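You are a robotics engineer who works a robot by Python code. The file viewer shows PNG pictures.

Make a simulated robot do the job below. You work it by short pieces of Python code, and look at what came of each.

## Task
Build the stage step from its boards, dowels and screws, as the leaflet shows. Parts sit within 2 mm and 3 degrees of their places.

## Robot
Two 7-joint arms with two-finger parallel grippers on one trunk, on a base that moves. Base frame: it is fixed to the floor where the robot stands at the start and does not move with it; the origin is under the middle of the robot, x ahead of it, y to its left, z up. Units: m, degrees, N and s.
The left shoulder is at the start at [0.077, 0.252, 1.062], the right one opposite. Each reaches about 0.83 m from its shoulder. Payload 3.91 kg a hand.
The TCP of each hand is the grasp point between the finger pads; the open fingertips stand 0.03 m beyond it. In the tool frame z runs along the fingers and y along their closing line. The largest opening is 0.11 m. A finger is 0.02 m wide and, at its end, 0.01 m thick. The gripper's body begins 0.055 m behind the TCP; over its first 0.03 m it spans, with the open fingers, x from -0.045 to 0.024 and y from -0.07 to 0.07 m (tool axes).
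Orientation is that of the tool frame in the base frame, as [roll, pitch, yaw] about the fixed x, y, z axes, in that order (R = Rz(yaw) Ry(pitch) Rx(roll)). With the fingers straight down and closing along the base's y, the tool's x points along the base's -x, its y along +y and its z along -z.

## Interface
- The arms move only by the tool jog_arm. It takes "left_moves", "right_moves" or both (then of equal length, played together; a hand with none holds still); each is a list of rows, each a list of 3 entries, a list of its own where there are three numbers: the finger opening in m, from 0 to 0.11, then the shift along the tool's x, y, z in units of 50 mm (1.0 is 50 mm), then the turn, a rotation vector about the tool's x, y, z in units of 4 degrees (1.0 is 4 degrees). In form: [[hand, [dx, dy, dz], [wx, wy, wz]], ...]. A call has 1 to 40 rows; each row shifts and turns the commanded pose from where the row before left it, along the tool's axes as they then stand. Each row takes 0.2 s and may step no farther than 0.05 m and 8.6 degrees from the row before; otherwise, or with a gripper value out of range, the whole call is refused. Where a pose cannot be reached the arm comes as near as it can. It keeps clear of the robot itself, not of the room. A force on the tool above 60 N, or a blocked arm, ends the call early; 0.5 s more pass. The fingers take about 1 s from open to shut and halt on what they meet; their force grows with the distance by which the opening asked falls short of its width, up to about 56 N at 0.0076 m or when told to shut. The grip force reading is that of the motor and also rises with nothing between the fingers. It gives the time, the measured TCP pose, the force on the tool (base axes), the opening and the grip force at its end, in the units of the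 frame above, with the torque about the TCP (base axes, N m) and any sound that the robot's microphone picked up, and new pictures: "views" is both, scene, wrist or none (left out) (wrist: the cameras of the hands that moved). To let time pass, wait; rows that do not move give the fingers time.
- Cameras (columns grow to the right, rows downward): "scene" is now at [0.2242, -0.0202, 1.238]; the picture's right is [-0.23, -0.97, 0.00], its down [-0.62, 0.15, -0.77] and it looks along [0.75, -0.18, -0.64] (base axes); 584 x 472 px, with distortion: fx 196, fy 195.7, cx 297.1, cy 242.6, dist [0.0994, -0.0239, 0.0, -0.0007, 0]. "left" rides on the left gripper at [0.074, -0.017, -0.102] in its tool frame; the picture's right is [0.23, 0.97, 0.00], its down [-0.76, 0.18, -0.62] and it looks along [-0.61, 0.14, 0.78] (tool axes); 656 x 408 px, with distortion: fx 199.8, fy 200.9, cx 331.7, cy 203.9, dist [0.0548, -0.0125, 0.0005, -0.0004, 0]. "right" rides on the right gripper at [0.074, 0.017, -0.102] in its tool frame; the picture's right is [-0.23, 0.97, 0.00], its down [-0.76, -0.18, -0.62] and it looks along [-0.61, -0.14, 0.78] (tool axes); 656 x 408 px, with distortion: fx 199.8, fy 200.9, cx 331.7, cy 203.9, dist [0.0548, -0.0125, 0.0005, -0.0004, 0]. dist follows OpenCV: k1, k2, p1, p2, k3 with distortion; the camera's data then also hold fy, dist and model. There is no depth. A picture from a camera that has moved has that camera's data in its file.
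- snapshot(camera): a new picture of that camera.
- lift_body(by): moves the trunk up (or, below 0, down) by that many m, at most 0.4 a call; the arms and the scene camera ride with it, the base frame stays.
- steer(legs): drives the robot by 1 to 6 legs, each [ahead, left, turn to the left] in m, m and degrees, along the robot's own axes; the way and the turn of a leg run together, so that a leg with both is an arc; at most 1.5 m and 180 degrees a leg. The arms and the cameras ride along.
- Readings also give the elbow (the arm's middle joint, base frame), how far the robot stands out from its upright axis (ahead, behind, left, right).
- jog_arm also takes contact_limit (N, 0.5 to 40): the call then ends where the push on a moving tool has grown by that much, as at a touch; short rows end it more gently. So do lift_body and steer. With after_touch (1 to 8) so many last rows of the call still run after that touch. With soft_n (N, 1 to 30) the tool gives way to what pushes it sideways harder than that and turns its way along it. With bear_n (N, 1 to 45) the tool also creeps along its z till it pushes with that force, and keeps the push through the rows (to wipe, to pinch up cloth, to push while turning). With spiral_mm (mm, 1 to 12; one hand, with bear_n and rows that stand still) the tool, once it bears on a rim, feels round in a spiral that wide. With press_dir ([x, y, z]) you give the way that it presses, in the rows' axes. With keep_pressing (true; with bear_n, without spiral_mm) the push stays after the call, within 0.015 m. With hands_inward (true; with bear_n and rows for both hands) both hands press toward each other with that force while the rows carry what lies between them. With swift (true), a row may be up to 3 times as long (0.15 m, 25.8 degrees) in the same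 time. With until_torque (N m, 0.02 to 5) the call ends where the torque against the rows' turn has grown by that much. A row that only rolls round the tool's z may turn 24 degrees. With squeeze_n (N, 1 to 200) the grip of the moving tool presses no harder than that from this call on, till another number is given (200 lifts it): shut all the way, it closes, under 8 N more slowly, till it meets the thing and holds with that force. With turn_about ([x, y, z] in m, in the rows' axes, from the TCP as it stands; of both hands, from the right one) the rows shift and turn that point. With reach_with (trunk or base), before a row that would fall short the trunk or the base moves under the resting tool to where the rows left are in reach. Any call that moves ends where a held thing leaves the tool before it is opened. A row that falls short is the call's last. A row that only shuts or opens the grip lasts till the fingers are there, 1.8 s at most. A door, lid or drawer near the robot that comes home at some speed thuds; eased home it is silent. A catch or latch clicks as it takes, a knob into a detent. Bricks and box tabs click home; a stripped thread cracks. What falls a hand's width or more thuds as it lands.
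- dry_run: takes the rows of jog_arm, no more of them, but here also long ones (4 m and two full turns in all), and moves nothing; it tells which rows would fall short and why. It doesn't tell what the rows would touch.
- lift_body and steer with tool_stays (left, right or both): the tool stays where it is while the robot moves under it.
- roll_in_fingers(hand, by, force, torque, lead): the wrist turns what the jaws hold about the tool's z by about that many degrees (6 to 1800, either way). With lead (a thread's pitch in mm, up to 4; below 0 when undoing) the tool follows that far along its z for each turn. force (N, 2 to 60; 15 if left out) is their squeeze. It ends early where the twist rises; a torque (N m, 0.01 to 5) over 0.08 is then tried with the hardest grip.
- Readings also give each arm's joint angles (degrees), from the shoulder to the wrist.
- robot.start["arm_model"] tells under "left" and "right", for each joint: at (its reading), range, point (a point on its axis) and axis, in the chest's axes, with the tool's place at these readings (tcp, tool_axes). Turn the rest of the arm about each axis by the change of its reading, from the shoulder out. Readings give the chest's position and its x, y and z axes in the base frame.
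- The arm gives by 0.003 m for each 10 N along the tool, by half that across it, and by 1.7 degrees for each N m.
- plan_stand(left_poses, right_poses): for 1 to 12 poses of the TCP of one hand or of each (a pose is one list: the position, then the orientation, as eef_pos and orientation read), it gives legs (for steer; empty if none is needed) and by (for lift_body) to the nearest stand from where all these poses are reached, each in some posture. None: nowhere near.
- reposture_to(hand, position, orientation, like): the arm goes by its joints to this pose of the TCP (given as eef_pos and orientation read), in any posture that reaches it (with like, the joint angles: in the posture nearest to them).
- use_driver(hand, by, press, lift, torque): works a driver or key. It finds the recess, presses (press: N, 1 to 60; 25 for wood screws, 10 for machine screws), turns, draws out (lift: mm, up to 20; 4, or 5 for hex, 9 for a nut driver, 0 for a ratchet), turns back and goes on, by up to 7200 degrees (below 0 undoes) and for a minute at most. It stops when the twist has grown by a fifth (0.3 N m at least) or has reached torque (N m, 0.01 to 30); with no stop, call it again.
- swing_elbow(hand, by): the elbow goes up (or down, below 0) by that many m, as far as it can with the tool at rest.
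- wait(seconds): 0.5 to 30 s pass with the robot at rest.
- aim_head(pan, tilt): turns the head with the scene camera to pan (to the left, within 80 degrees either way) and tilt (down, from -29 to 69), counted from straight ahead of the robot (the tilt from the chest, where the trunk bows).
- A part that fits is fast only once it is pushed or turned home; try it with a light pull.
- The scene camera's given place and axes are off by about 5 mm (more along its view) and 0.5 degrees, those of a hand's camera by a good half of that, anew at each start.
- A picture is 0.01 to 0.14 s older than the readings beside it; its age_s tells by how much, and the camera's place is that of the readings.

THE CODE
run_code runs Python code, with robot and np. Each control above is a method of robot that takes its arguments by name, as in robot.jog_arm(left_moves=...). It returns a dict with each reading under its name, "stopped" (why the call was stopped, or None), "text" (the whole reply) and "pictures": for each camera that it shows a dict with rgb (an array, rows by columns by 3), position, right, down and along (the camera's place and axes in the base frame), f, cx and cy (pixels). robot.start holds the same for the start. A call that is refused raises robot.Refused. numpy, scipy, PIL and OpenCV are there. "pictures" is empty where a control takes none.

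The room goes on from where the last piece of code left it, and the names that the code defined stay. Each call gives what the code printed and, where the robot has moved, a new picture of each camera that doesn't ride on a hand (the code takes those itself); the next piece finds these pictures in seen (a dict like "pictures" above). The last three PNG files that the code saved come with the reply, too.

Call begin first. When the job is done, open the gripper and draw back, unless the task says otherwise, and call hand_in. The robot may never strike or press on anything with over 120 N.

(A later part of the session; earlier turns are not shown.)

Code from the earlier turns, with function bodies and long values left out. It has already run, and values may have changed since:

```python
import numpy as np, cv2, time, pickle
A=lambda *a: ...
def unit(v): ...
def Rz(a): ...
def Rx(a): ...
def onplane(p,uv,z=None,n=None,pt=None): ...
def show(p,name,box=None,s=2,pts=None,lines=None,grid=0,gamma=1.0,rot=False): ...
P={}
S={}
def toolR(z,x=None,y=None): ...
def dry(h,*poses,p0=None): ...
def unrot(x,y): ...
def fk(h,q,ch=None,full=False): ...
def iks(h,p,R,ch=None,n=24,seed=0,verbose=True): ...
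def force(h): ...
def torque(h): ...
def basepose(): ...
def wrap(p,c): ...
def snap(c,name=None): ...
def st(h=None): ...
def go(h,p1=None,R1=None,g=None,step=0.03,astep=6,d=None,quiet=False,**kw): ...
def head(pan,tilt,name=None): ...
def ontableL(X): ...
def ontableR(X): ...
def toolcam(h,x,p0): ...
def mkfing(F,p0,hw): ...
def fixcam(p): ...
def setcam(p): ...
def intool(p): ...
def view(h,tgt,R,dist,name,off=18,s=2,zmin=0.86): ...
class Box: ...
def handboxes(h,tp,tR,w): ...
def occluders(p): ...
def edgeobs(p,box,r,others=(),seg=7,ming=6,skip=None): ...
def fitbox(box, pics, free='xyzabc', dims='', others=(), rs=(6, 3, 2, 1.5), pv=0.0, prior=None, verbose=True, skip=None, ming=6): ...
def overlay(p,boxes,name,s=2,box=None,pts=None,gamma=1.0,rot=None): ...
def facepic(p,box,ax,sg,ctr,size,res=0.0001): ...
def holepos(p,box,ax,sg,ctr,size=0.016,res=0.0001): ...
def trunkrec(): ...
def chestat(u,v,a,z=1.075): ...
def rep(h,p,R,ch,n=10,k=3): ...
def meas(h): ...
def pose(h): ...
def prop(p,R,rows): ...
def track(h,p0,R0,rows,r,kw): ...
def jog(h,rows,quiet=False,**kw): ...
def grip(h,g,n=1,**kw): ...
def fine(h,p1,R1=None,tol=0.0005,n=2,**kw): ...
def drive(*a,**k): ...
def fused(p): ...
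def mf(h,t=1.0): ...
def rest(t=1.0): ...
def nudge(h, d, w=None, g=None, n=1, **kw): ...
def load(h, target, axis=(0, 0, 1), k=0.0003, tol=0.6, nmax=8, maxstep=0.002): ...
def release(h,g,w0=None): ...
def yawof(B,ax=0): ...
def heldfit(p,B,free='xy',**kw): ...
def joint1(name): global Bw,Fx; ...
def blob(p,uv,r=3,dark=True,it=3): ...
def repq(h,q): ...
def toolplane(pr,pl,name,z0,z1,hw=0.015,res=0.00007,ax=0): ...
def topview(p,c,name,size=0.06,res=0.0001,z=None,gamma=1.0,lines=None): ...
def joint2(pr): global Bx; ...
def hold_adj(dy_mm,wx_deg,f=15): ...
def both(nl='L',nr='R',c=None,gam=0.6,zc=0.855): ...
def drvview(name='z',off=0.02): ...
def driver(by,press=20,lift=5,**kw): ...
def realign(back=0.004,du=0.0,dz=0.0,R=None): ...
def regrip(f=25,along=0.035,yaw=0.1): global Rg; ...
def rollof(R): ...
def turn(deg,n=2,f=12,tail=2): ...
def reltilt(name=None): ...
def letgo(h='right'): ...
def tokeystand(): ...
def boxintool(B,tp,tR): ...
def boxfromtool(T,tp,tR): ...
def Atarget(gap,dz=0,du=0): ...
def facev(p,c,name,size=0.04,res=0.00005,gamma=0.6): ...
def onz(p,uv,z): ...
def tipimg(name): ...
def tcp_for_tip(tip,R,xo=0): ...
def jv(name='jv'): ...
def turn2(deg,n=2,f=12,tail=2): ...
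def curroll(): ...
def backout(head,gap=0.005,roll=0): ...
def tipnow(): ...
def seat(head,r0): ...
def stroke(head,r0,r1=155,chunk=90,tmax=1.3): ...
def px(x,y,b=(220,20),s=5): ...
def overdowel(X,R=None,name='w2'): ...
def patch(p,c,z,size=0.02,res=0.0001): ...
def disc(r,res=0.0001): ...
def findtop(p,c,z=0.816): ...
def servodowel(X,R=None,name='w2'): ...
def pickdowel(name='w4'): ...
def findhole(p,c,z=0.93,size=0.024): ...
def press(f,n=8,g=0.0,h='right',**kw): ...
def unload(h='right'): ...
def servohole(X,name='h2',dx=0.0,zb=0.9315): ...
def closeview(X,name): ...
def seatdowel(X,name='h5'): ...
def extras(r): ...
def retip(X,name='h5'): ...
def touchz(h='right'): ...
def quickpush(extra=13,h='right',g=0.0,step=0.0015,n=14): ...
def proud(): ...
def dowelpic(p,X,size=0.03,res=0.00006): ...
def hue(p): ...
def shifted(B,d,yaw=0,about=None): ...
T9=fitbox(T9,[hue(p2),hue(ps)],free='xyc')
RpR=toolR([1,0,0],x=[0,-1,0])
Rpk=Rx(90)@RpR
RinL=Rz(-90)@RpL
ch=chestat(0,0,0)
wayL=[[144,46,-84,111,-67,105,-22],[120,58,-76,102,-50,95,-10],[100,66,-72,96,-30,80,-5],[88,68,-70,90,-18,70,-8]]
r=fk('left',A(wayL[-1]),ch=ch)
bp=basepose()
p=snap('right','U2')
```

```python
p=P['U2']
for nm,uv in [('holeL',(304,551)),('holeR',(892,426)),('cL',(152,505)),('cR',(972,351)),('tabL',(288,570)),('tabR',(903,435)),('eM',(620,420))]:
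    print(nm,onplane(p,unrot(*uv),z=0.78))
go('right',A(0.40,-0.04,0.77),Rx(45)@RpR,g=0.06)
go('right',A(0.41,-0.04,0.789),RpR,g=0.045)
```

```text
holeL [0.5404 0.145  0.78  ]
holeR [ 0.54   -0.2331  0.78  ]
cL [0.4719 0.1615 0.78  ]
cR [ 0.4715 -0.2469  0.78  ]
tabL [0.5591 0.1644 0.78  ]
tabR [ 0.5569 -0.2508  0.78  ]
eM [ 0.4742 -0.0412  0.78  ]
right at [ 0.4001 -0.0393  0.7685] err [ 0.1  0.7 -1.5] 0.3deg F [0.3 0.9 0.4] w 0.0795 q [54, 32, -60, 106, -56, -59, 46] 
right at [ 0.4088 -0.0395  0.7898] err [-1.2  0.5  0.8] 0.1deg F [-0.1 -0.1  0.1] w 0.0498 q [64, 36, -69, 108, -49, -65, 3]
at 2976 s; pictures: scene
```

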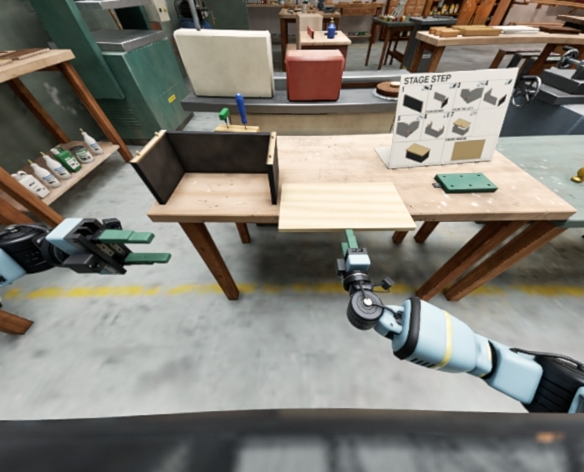

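```python
go('right',A(0.44,-0.0435,0.789),RpR,g=0.045,step=0.01)
go('right',A(0.514,-0.0435,0.7895),RpR,g=0.045,step=0.005,contact_limit=5)
fine('right',A(0.514,-0.0435,0.7895),RpR)
p=snap('right','U3'); overlay(p,[T9],'U3',rot=True)
grip('right',0.027); print(mf('right',0.5))
grip('right',0.0,squeeze_n=10); print(mf('right',0.5),torque('right')); st('right')
```

```text
right at [ 0.4402 -0.0446  0.7885] err [ 0.2 -1.1 -0.5] 0.3deg F [-0.1  0.1  0. ] w 0.0455 q [66, 34, -68, 102, -49, -61, 5] 
right at [ 0.5139 -0.0435  0.7901] err [-0.1 -0.   0.6] 0.1deg F [0.7 0.2 0. ] w 0.0455 q [74, 28, -68, 87, -46, -53, 8] 
right fine [ 0.5139 -0.0431  0.7895] err [-0.1  0.4  0. ] 0.14deg F [-0.6  0.   0.8] q [74, 28, -68, 87, -46, -53, 8]
grip right 0.0264 0.1 F [-0.6 -0.1  1.1] T [0.01 0.02 0.02] 
[-0.0805 -0.1171  0.2   ]
grip right 0.018 11.3 F [ 0.  -0.5 -0.1] T [ 0.02 -0.    0.02] 
[ 0.3353 -0.3296  0.28  ] [0.0192 0.0056 0.02  ]
right p [ 0.5141 -0.0431  0.7891] x [-0.002 -1.     0.   ] z [ 1.    -0.002  0.   ] F [-0.4 -0.8 -0.4] T [0.02 0.01 0.02] w 0.018 gf 11.1 q [74, 28, -68, 87, -46, -53, 8] elb [ 0.12 -0.27  0.84]
at 2986 s; pictures: scene, U3.png
```

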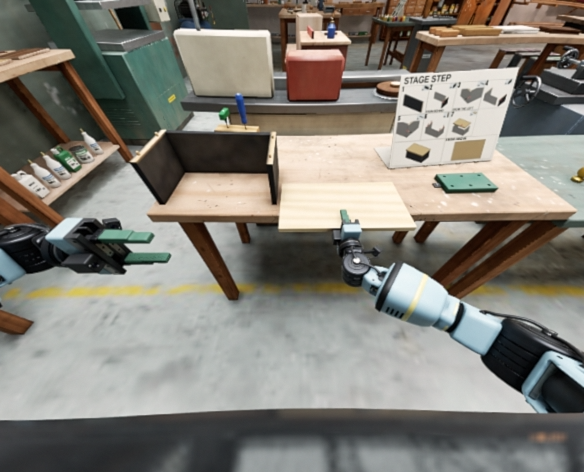

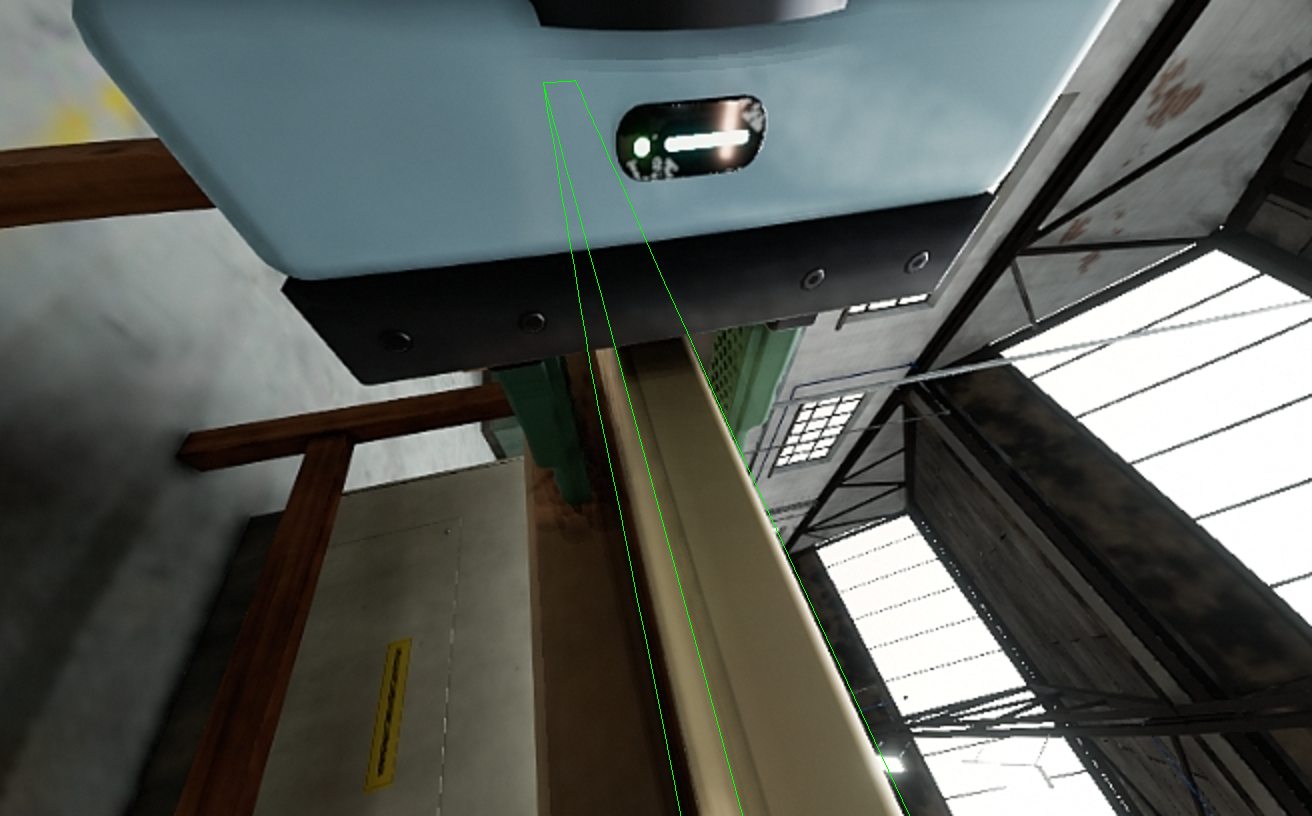

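```python
grip('right',0.0,squeeze_n=200); print(mf('right',0.5),torque('right'))
nudge('right',A(0,0,0.008),n=4); print(mf('right',0.5),torque('right')); st('right')
nudge('right',A(0,-0.012,0.015),n=5); print(mf('right',0.8),torque('right')); st('right')
p=snap('right','U4'); show(p,'U4',rot=True)
```

```text
grip right 0.0178 55.5 F [ 0.4 -0.8  0.6] T [ 0.   -0.05  0.01] 
[ 0.0992 -0.3773  0.    ] [ 0.044 -0.008  0.07 ]
[  0.2379  -0.0663 -10.64  ] [-0.068   0.7717 -0.05  ]
right p [ 0.5144 -0.0432  0.796 ] x [-0.002 -1.     0.   ] z [ 1.    -0.002 -0.023] F [ -0.7  -0.  -10.2] T [-0.07  0.77 -0.05] w 0.0178 gf 55.8 q [74, 29, -68, 88, -43, -53, 6] elb [ 0.12 -0.27  0.85]
[  0.2726  -0.1499 -11.58  ] [-0.0315  0.8968 -0.02  ]
right p [ 0.5149 -0.0555  0.8118] x [ 0.    -1.    -0.002] z [ 1.     0.    -0.002] F [  0.1   0.2 -11.2] T [-0.03  0.9  -0.02] w 0.0178 gf 56.4 q [74, 31, -66, 91, -42, -53, 5] elb [ 0.12 -0.28  0.85]
at 2991 s; pictures: scene, U4.png
```

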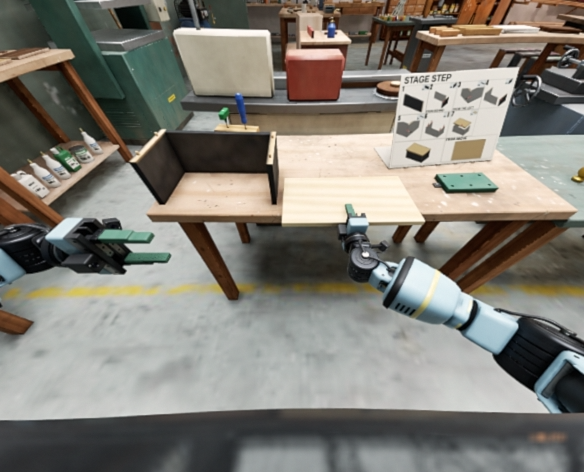

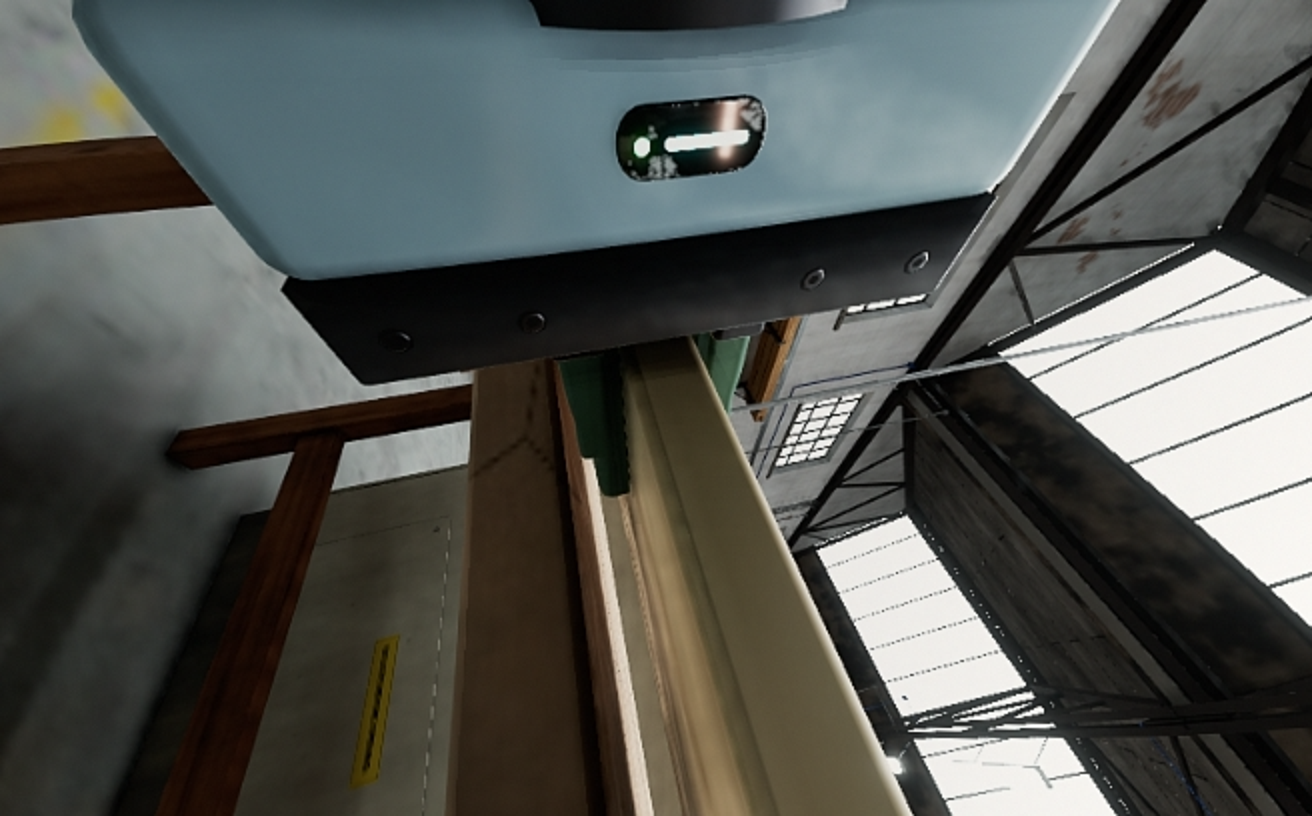

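```python
drive(-0.32,0.115,0); print(force('right'),S['right_gripper_width'])
bp=basepose(); B0=A(bp[0],bp[1],0); Rb=Rz(bp[2])
def rel(f,l,z): return B0+Rb@A(f,l,z)
def tcpR(c,yaw): 
    R=Rb@Rz(yaw)@RpR; return (c-0.077*R[:,2],R)
pathR=[tcpR(rel(0.72,-0.15,0.88),10),tcpR(rel(0.64,-0.11,0.92),35),tcpR(rel(0.56,-0.07,0.93),60),tcpR(rel(0.49,-0.03,0.93),90),tcpR(rel(0.49,0.0,0.93),90)]
dry('right',*pathR)
```

```text
drive None [-0.322  0.113  0.3  ] {'stops so far': '1, the hardest at 113 N'}
[  0.508    0.0435 -11.4   ] 0.0178
12 every row is in reach
at 2993 s; pictures: scene
```

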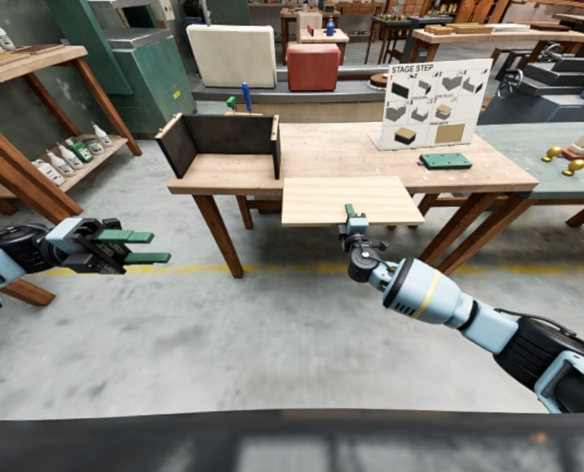

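```python
for pp,RR in pathR[:3]:
    go('right',pp,RR,step=0.008,astep=1.5)
print(torque('right'))
head(0,55,'sc')
```

```text
right at [ 0.3234 -0.0477  0.8803] err [ 0.4 -0.7  0.3] 0.1deg F [  0.2   0.5 -11.6] w 0.0178 q [78, 40, -66, 107, -31, -49, -3] 
right at [ 0.2562 -0.0378  0.9194] err [ 0.5  0.3 -0.6] 0.3deg F [  0.4  -0.4 -10.7] w 0.0178 q [80, 56, -66, 119, -26, -24, 0] 
right at [ 0.1996 -0.0218  0.9288] err [-0.6 -0.9 -1.2] 0.4deg F [  1.   -0.8 -11.4] w 0.0178 q [74, 60, -57, 118, -31, 8, 6] 
[-0.7575  0.4568  0.    ]
at 3005 s; pictures: scene
```

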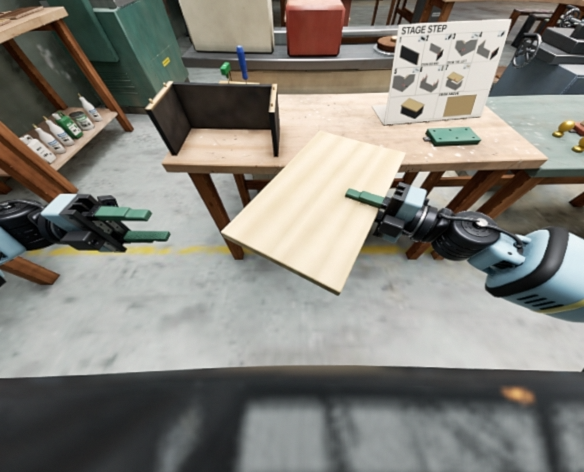

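```python
for pp,RR in pathR[3:]:
    go('right',pp,RR,step=0.008,astep=1.5)
print(torque('right')); st('right'); st('left')
tp,tR=pose('right')
Tb=T9.copy(); Tb.dim=A(0.233,0.412,0.018); Tb.c=tp+0.077*tR[:,2]; Tb.R=np.column_stack([tR[:,2],-tR[:,0],-tR[:,1]]) if np.linalg.det(np.column_stack([tR[:,2],-tR[:,0],-tR[:,1]]))>0 else np.column_stack([tR[:,2],-tR[:,0],tR[:,1]])
print(Tb)
ps=snap('scene','sc'); pl=snap('left','U5')
overlay(ps,[Tb],'sc'); overlay(pl,[Tb],'U5',rot=True)
```

```text
right at [0.1681 0.009  0.9306] err [-0.4  0.4  0.6] 0.5deg F [ -0.    0.4 -12.2] w 0.0178 q [83, 52, -62, 105, -25, 44, 3] 
right at [0.1679 0.0387 0.9296] err [-0.5  0.1 -0.4] 0.4deg F [ -0.8  -0.2 -10.7] w 0.0178 q [84, 49, -63, 105, -27, 40, 4] 
[-0.8544  0.0017  0.04  ]
right p [0.1679 0.0387 0.9296] x [ 1.     0.009 -0.005] z [-0.009  1.     0.   ] F [ -0.8  -0.2 -10.7] T [-0.85  0.    0.04] w 0.0178 gf 56.1 q [84, 49, -63, 105, -27, 40, 4] elb [-0.05 -0.37  0.93]
left p [0.1317 0.3986 0.9314] x [ 1.    -0.016 -0.005] z [-0.016 -1.     0.   ] F [-1.  -0.8  0. ] T [ 0.01  0.01 -0.02] w 0.0499 gf 0.0 q [85, 75, -69, 99, -6, 68, -14] elb [-0.15  0.68  1.  ]
Box(c=[167.2 115.7 929.6] x=[-0.0087  1.      0.    ] y=[-0.9999 -0.0087  0.0052] z=[0.0052 0.     1.    ] dim=[233. 412.  18.])
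at 3013 s; pictures: scene, sc.png, U5.png
```

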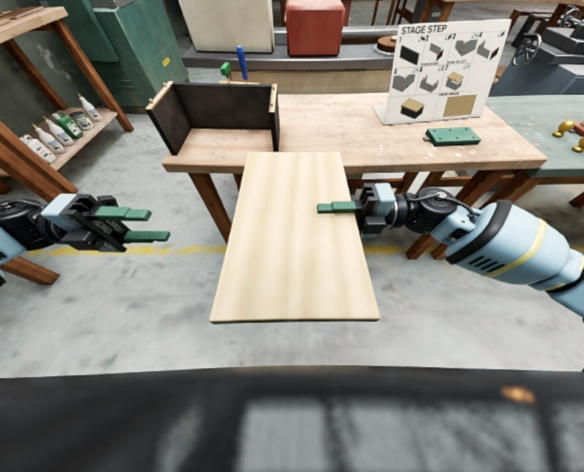

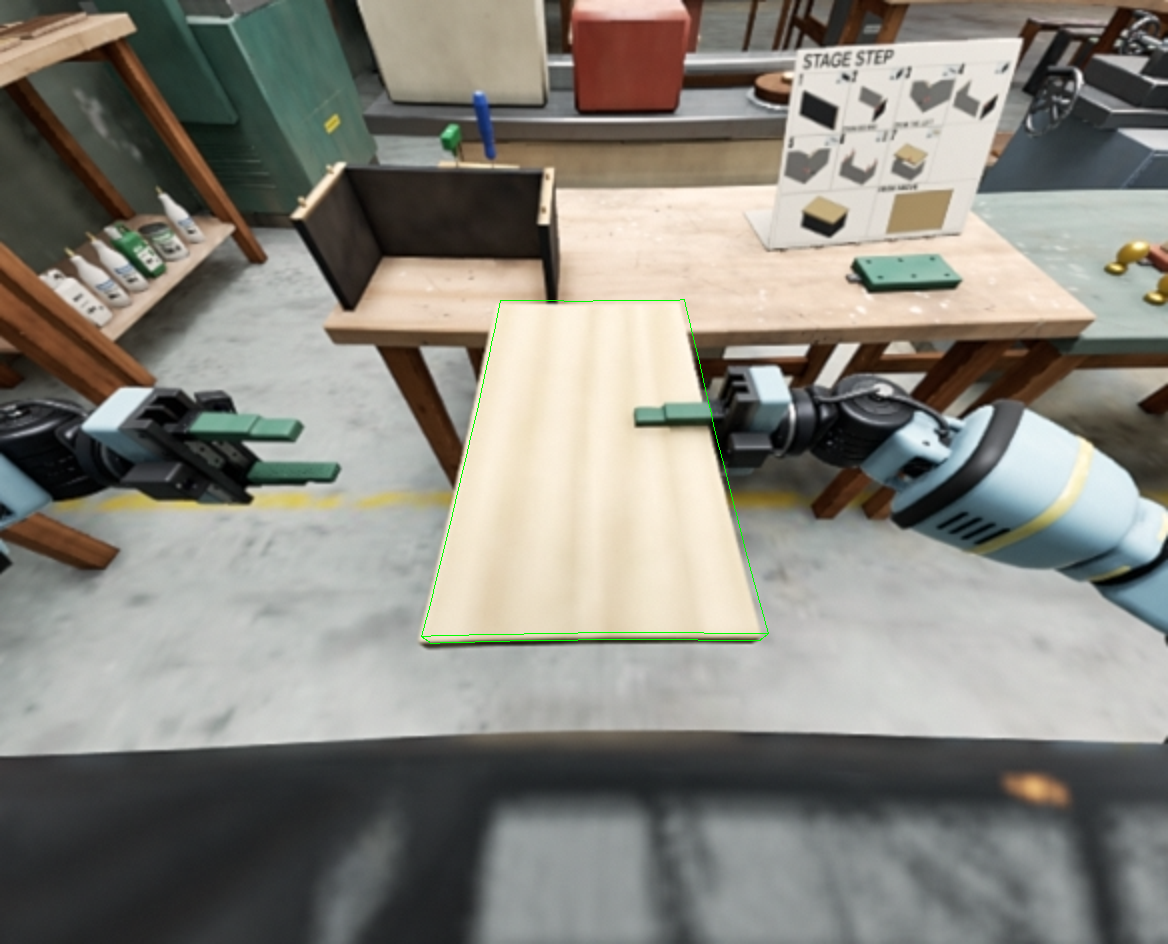

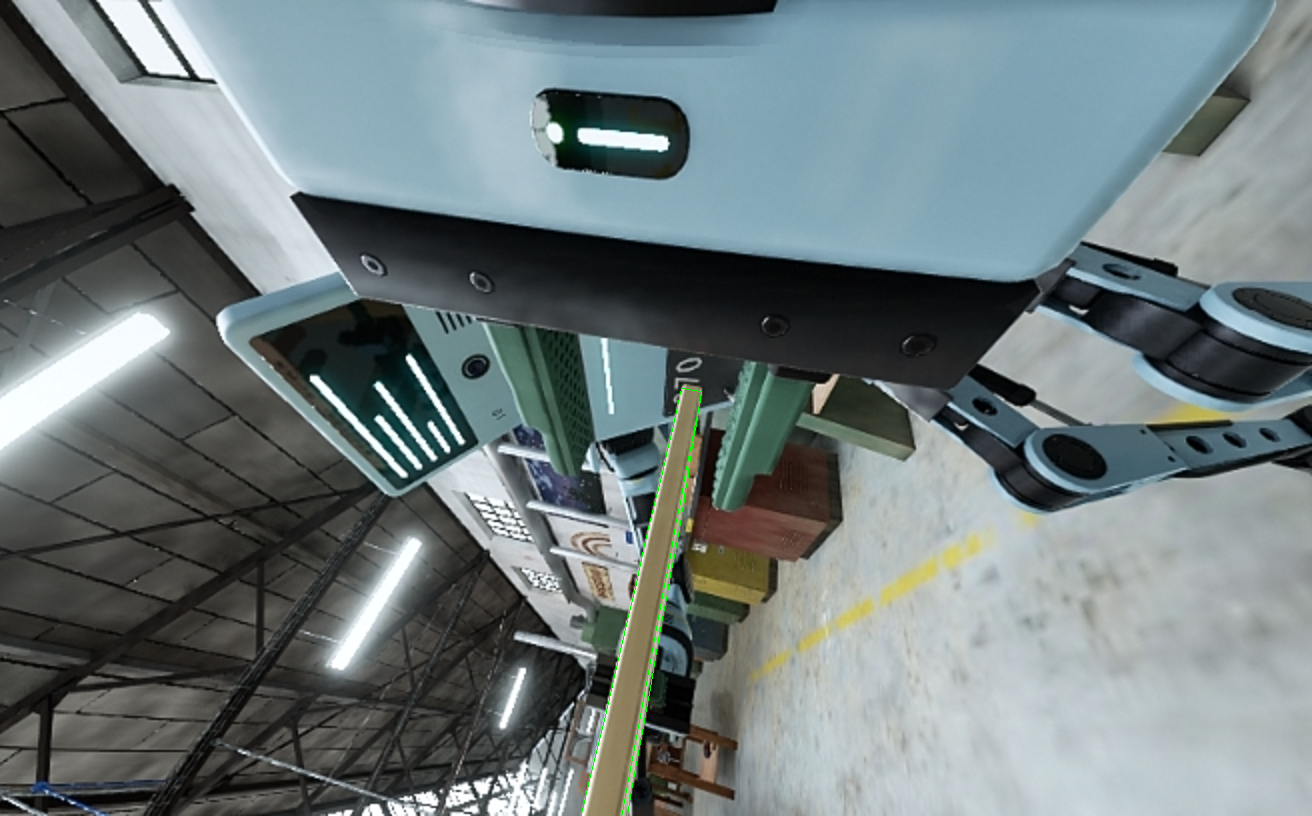

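```python
RinLb=Rb@RinL
Rpl=toolR(Rb@A(0,-1,0),x=[0,0,-1])
Rmid_=toolR(Rb@A(0,-1,0),x=unit(A(1,0,-1)))
dry('left',(A(0.15,0.36,0.89),Rmid_),(A(0.167,0.30,0.85),Rpl))
go('left',A(0.15,0.36,0.89),Rmid_,g=0.11)
go('left',A(0.167,0.30,0.85),Rpl,g=0.11)
pl=snap('left','U6'); overlay(pl,[Tb],'U6',rot=True,gamma=0.7)
```

```text
8 every row is in reach
left at [0.1506 0.3602 0.8898] err [ 0.6  0.2 -0.2] 0.1deg F [ 0.3 -0.2  0.2] w 0.11 q [87, 68, -76, 96, -6, 62, 26] 
left at [0.1671 0.2999 0.8493] err [ 0.1 -0.1 -0.7] 0.4deg F [0.2 0.1 0.1] w 0.11 q [93, 59, -88, 94, -2, 55, 64]
at 3017 s; pictures: scene, U6.png
```

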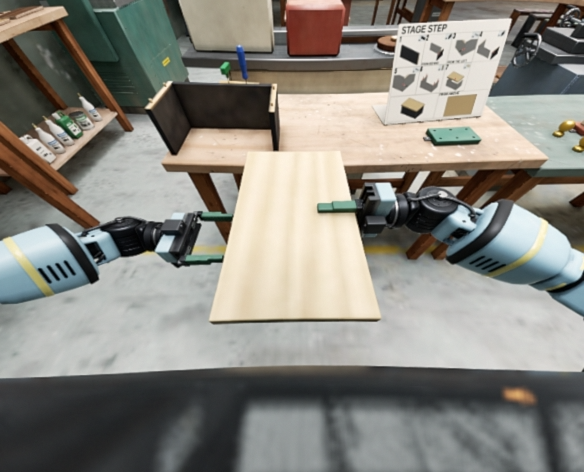

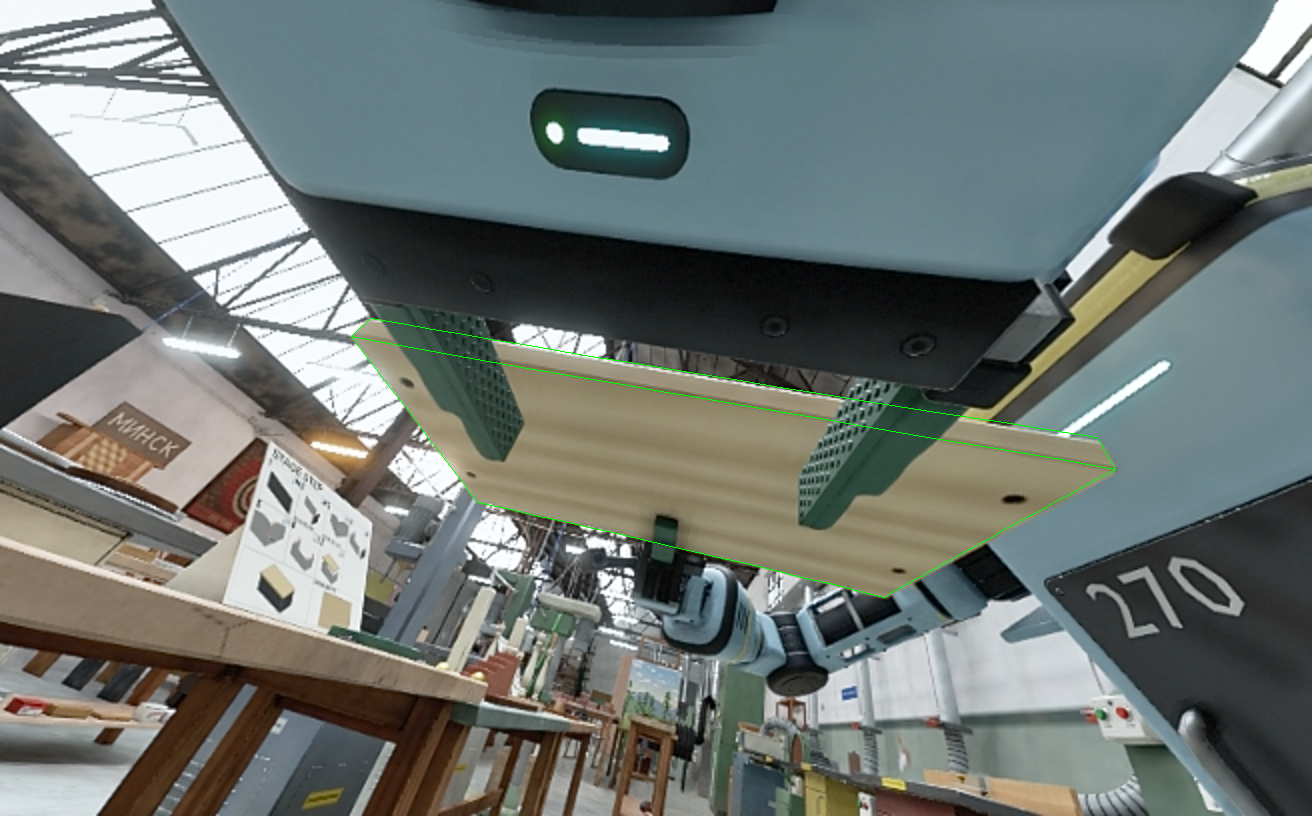

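```python
def darkblob(p,uv,r=5):
    g=p['rgb'].astype(float).mean(2); x,y=uv; x0,y0=int(round(x)),int(round(y))
    w=g[y0-r:y0+r+1,x0-r:x0+r+1]
    ring=np.concatenate([w[0],w[-1],w[:,0],w[:,-1]]); bg=np.percentile(ring,40)
    d=np.clip(bg-w-0.12*(bg-w.min()),0,None)
    from scipy import ndimage as ndi
    lab,n=ndi.label(d>0); k=lab[np.unravel_index(np.argmax(d),d.shape)]; d=d*(lab==k)
    yy,xx=np.mgrid[-r:r+1,-r:r+1]
    return A(x0+(d*xx).sum()/d.sum(),y0+(d*yy).sum()/d.sum())
Tc=fitbox(Tb.copy(),[hue(pl),pl],free='xyzabc')
for nm,uv,r in [('backFar',(406,383),5),('frontFar',(471,474),3),('backNear',(1014,498),7),('frontNear',(898,571),5)]:
    q=darkblob(pl,unrot(*uv),r)
    for TT in (Tb,Tc):
        X=onplane(pl,q,n=TT.R[:,2],pt=TT.c-0.009*TT.R[:,2]); print(nm,X.round(4),((X-TT.c)@TT.R*1000).round(1))
overlay(pl,[Tc],'U6',rot=True,gamma=0.7)
```

```text
Box(c=[166.8 119.4 928.2] x=[-0.0108  0.9999  0.0048] y=[-0.9999 -0.0108  0.0023] z=[ 0.0024 -0.0048  1.    ] dim=[233. 412.  18.]) n [72, 79] med px 0.15 sd [0.5  0.26 0.12 1.02 2.03 2.67] 
backFar [0.3541 0.1959 0.9196] [  78.6 -187.6   -9. ]
backFar [0.3535 0.1965 0.9191] [  75.1 -187.5   -9. ]
frontFar [0.3558 0.0674 0.9196] [ -49.9 -188.2   -9. ]
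frontFar [0.3543 0.0699 0.9185] [ -51.6 -186.9   -9. ]
backNear [-0.0239  0.1903  0.9216] [ 76.3 190.4  -9. ]
backNear [-0.0221  0.1926  0.92  ] [ 75.2 188.1  -9. ]
frontNear [-0.0225  0.0609  0.9215] [-53.1 190.1  -9. ]
frontNear [-0.0199  0.0659  0.9194] [-51.5 187.3  -9. ]
at 3017 s; pictures: U6.png
```

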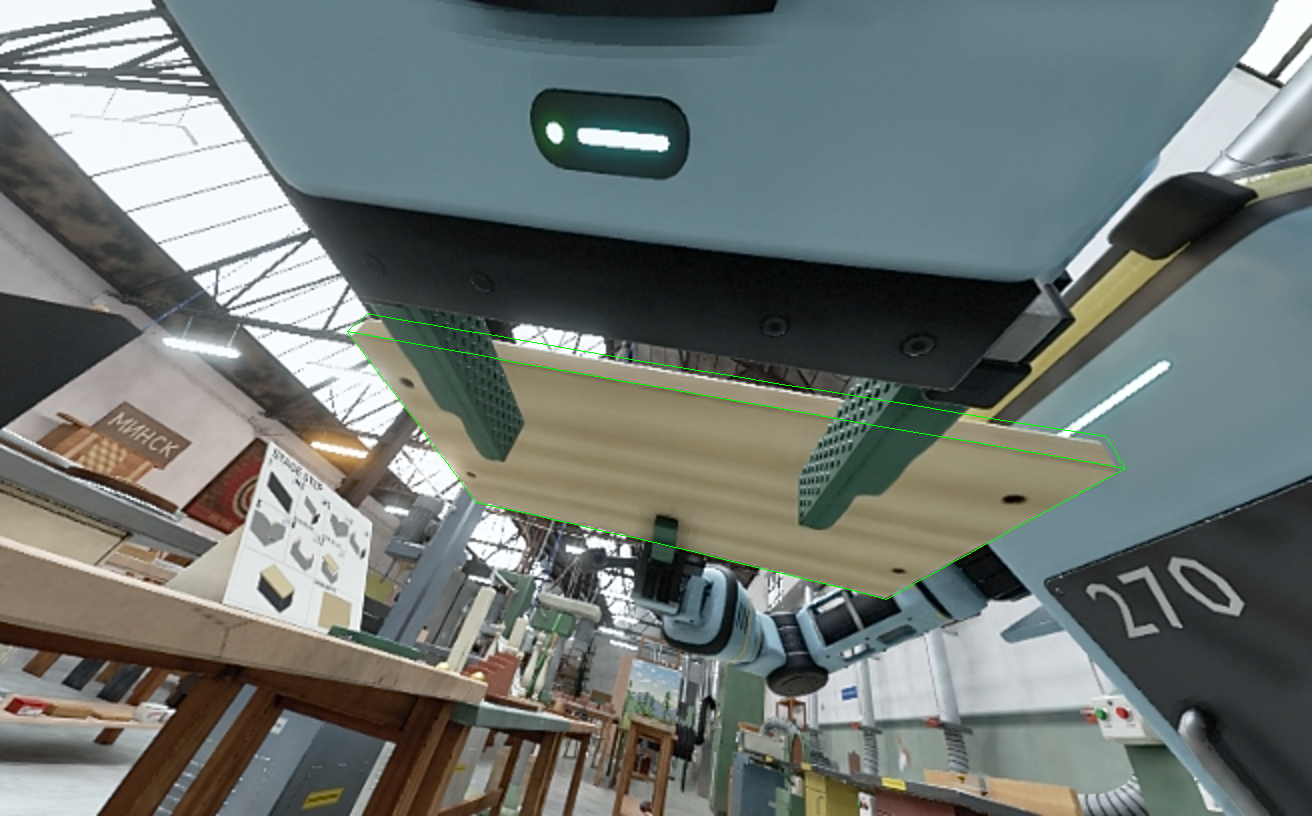

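```python
go('left',A(0.16,0.33,0.89),Rmid_,g=0.08)
tp,tR=pose('right')
zL=-unit(Rz(0.35)@tR[:,2]); RgL=toolR(zL,x=Rz(0.35)@tR[:,0])
go('left',A(0.164,0.31,0.9293),RgL,g=0.05)
go('left',A(0.1645,0.27,0.9293),RgL,g=0.05,step=0.01)
pl=snap('left','U7'); overlay(pl,[Tb],'U7',rot=True,gamma=0.7)
st('left')
```

```text
left at [0.159  0.3305 0.8904] err [-1.   0.5  0.4] 0.5deg F [-0.1 -0.5  0.3] w 0.0799 q [89, 65, -77, 97, -6, 58, 26] 
left at [0.1654 0.3095 0.9288] err [ 1.4 -0.5 -0.5] 0.1deg F [-0.8  0.2  0.1] w 0.0499 q [86, 64, -67, 101, -12, 54, -8] 
left at [0.1637 0.2693 0.9295] err [-0.8 -0.7  0.2] 0.0deg F [-0.1 -0.6  0.1] w 0.0499 q [87, 60, -68, 104, -14, 48, -6] 
left p [0.1637 0.2693 0.9295] x [ 1.     0.016 -0.003] z [ 0.016 -1.    -0.003] F [-0.1 -0.6  0.1] T [-0.   -0.02  0.02] w 0.0499 gf 0.0 q [87, 60, -68, 104, -14, 48, -6] elb [-0.09  0.64  0.97]
at 3023 s; pictures: scene, U7.png
```

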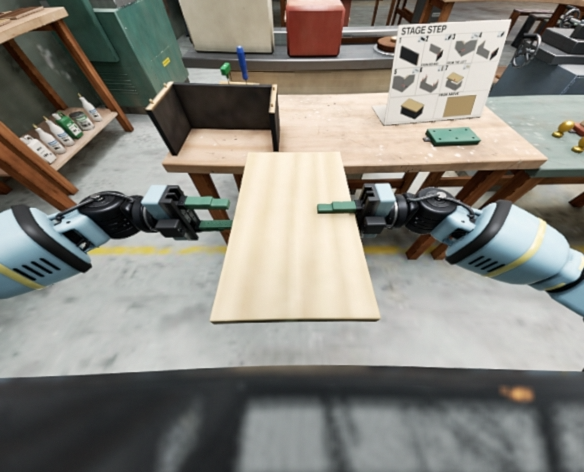

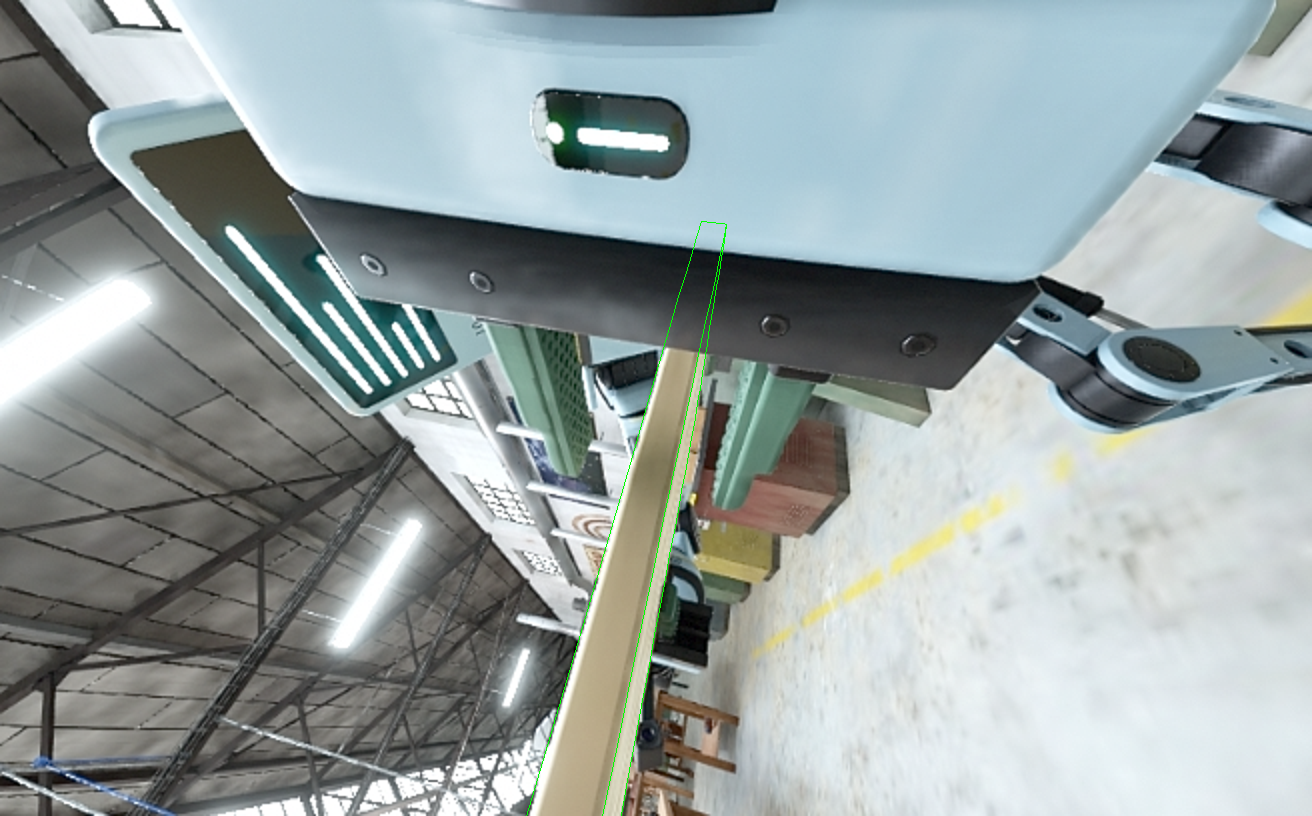

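```python
pg=A(0.1652,0.1925,0.9295)
go('left',pg,RgL,g=0.05,step=0.005,contact_limit=4)
fine('left',pg,RgL)
grip('left',0.027)
grip('left',0.0,squeeze_n=10); print(mf('left',0.5),torque('left'),force('right'),torque('right'))
pl=snap('left','U8'); overlay(pl,[Tb],'U8',rot=True,gamma=0.7)
st('left'); st('right')
```

```text
left at [0.1647 0.1923 0.929 ] err [-0.5 -0.2 -0.5] 0.0deg F [ 0.1 -0.3  0.3] w 0.0499 q [90, 51, -72, 106, -19, 37, -3] 
left fine [0.1652 0.1924 0.9293] err [-0.  -0.1 -0.2] 0.05deg F [-0.4 -0.   0.2] q [90, 51, -72, 106, -19, 37, -3]
grip left 0.0272 0.1 F [0.8 0.4 0.6] T [ 0.   -0.01  0.  ] 
grip left 0.0181 11.4 F [-1.2 -0.3 -0.4] T [ 0.04 -0.04 -0.05] 
[-0.4195  0.1176 -0.08  ] [ 0.0195 -0.0672  0.    ] [  0.5204   0.3595 -10.6   ] [-0.7088  0.0023 -0.04  ]
left p [0.1654 0.1925 0.9291] x [ 1.     0.016 -0.002] z [ 0.016 -1.    -0.005] F [-0.7 -0.5 -0.4] T [ 0.02 -0.07  0.  ] w 0.0181 gf 11.5 q [90, 51, -72, 106, -19, 37, -3] elb [-0.05  0.6   0.95]
right p [0.1679 0.0387 0.9296] x [ 1.     0.007 -0.003] z [-0.007  1.     0.009] F [  0.5   0.4 -10.6] T [-0.71  0.   -0.04] w 0.0178 gf 55.6 q [84, 49, -64, 105, -27, 40, 3] elb [-0.05 -0.37  0.93]
at 3031 s; pictures: scene, U8.png
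```

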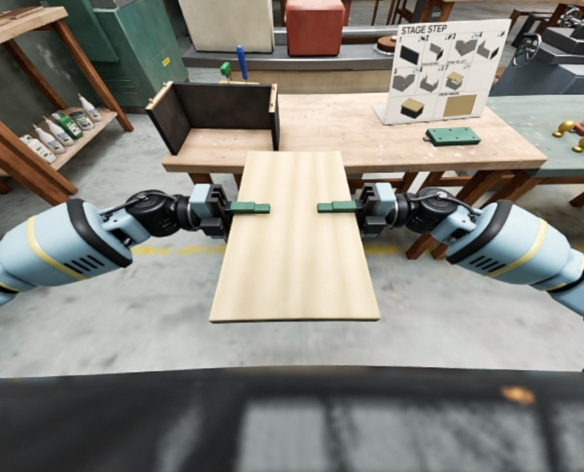

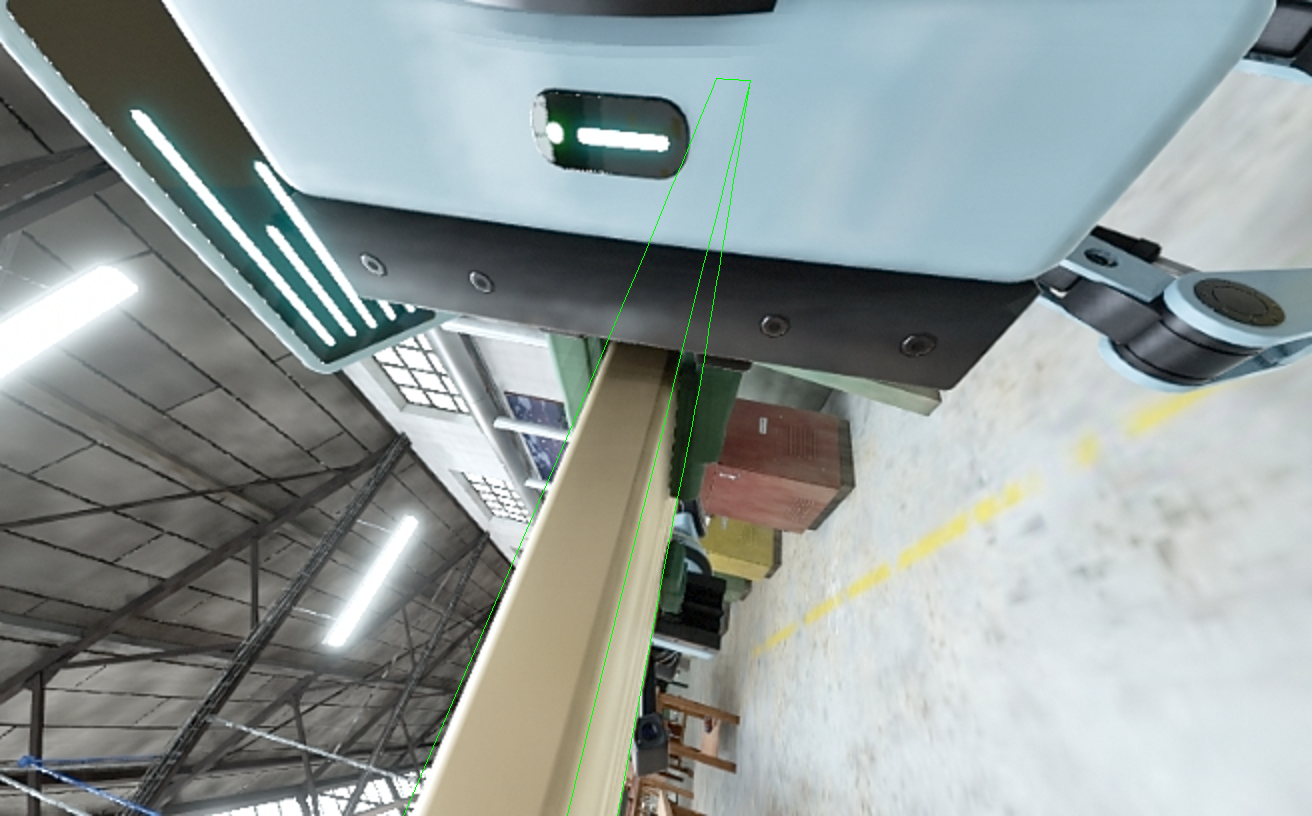

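```python
grip('left',0.0,squeeze_n=200); print(mf('left',0.6),torque('left'),force('right'),torque('right')); st('left')
assert S['left_finger_force']>45 and abs(S['left_gripper_width']-0.018)<0.002
release('right',0.026)
print(mf('left',0.8),torque('left'),force('right'),torque('right')); st('left'); st('right')
```

```text
grip left 0.0178 56.2 F [-0.9 -0.5 -0.1] T [-0.   -0.03  0.  ] 
[-0.6369 -0.1017  0.04  ] [ 0.0716 -0.0313  0.03  ] [ -0.1953   0.6722 -10.9   ] [-0.7968  0.0184 -0.06  ]
left p [0.1654 0.1925 0.9292] x [ 1.     0.016 -0.005] z [ 0.016 -1.    -0.007] F [ 0.3 -0.5 -0.1] T [ 0.07 -0.03  0.03] w 0.0178 gf 56.1 q [90, 51, -72, 106, -19, 37, -2] elb [-0.05  0.61  0.95]
release right 0.0256 
[-0.0362 -0.198  -2.97  ] [ 0.3888 -0.012   0.04  ] [-0.3997  0.3004 -2.8   ] [ 0.1416 -0.0213  0.    ]
left p [0.1654 0.1925 0.9292] x [ 1.     0.014 -0.005] z [ 0.014 -1.    -0.017] F [ 0.   0.3 -2.3] T [ 0.39 -0.01  0.04] w 0.0178 gf 56.1 q [91, 51, -73, 106, -19, 37, -2] elb [-0.05  0.61  0.95]
right p [0.1675 0.0386 0.9294] x [ 1.     0.007 -0.005] z [-0.007  1.     0.01 ] F [-0.4  0.3 -2.8] T [ 0.14 -0.02  0.  ] w 0.0256 gf 1.5 q [83, 48, -62, 105, -28, 41, 5] elb [-0.05 -0.37  0.92]
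at 3036 s; pictures: scene
```

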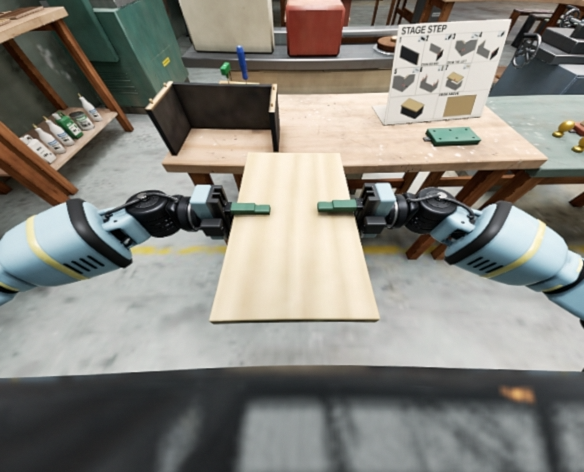

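```python
for g in (0.032,0.04,0.05):
    grip('right',g,n=2)
    print(g,mf('left',0.6).round(1),torque('left').round(2),force('right').round(1),torque('right').round(2),S['left_gripper_width'],pose('left')[1][:,2].round(3))
pr=snap('right','U9'); show(pr,'U9',rot=True,gamma=0.7)
```

```text
grip right 0.0316 1.0 F [ 1.   1.3 -1.3] T [0.07 0.   0.01] 
0.032 [-0.  -0.4 -4.1] [ 0.64 -0.01 -0.03] [ 0.5  0.4 -1.2] [ 0.04 -0.02  0.02] 0.0178 [ 0.014 -1.    -0.026]
grip right 0.04 0.1 F [0.3 0.3 0.4] T [0.02 0.01 0.03] 
0.04 [-0.   0.  -5.3] [ 0.94  0.04 -0.01] [-0.3 -0.2 -0.3] [-0.01  0.01 -0.02] 0.0178 [ 0.014 -0.999 -0.033]
grip right 0.0495 0.0 F [ 0.4 -0.4  0.2] T [-0.01 -0.01 -0.01] 
0.05 [-0.1 -0.  -5.6] [ 0.91  0.02 -0.01] [0.1 0.4 0.7] [-0.02  0.01 -0.02] 0.0178 [ 0.014 -0.999 -0.033]
at 3040 s; pictures: scene, U9.png
```

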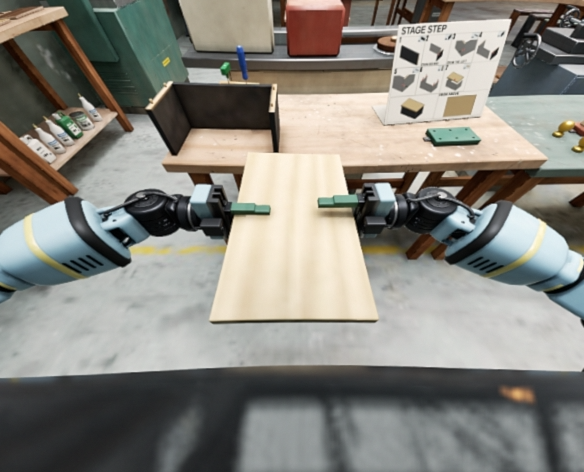

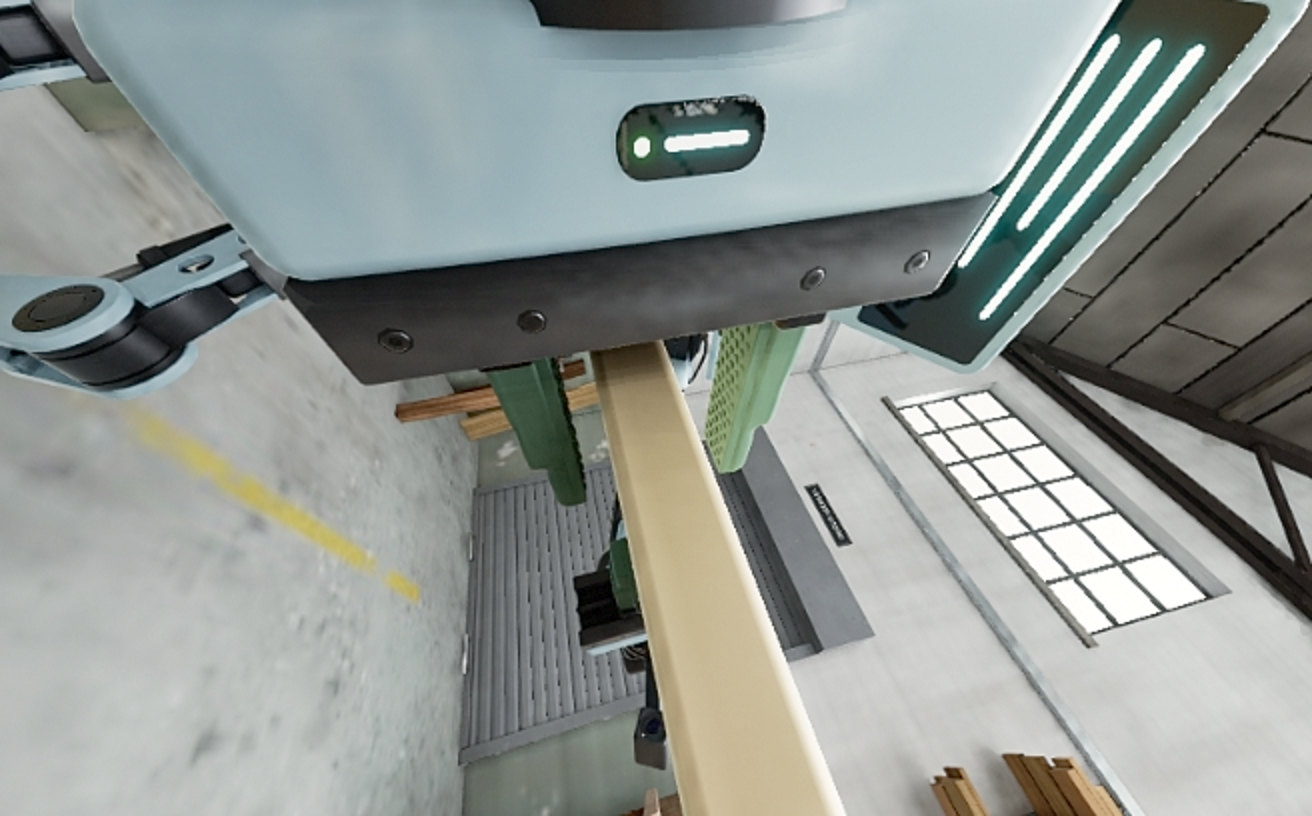

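```python
tp,tR=pose('right')
go('right',tp+A(0,0,-0.004),tR,g=0.07,step=0.004)
go('right',tp+A(0,-0.13,-0.004),tR,g=0.07,step=0.008,contact_limit=4)
print(mf('left',0.6).round(1),torque('left').round(2)); st('left')
lp,lR=pose('left')
# level the board
nudge('left',A(0,0,0.0),n=2)
st('left')
```

```text
right at [0.1673 0.0382 0.9254] err [ 0.2 -0.3  0.3] 0.5deg F [-0.1  0.4  0. ] w 0.0696 q [82, 48, -62, 105, -28, 41, 4] 
right at [ 0.1675 -0.0918  0.9248] err [ 0.3 -0.2 -0.3] 0.1deg F [ 0.1 -0.2  0.2] w 0.0696 q [76, 61, -53, 99, -20, 59, -2] 
[ 0.5  0.3 -5.5] [0.92 0.04 0.  ]
left p [0.1654 0.1925 0.9292] x [ 1.     0.014 -0.003] z [ 0.014 -0.999 -0.033] F [ 1.  -0.4 -5.3] T [0.92 0.04 0.  ] w 0.0178 gf 56.0 q [92, 52, -74, 107, -20, 36, -1] elb [-0.05  0.61  0.96]
left p [0.1652 0.1929 0.9287] x [ 1.     0.014 -0.003] z [ 0.014 -0.999 -0.033] F [-0.4 -0.2 -4.7] T [ 0.92  0.02 -0.01] w 0.0178 gf 55.8 q [92, 52, -74, 107, -20, 36, -1] elb [-0.05  0.61  0.96]
at 3048 s; pictures: scene
```

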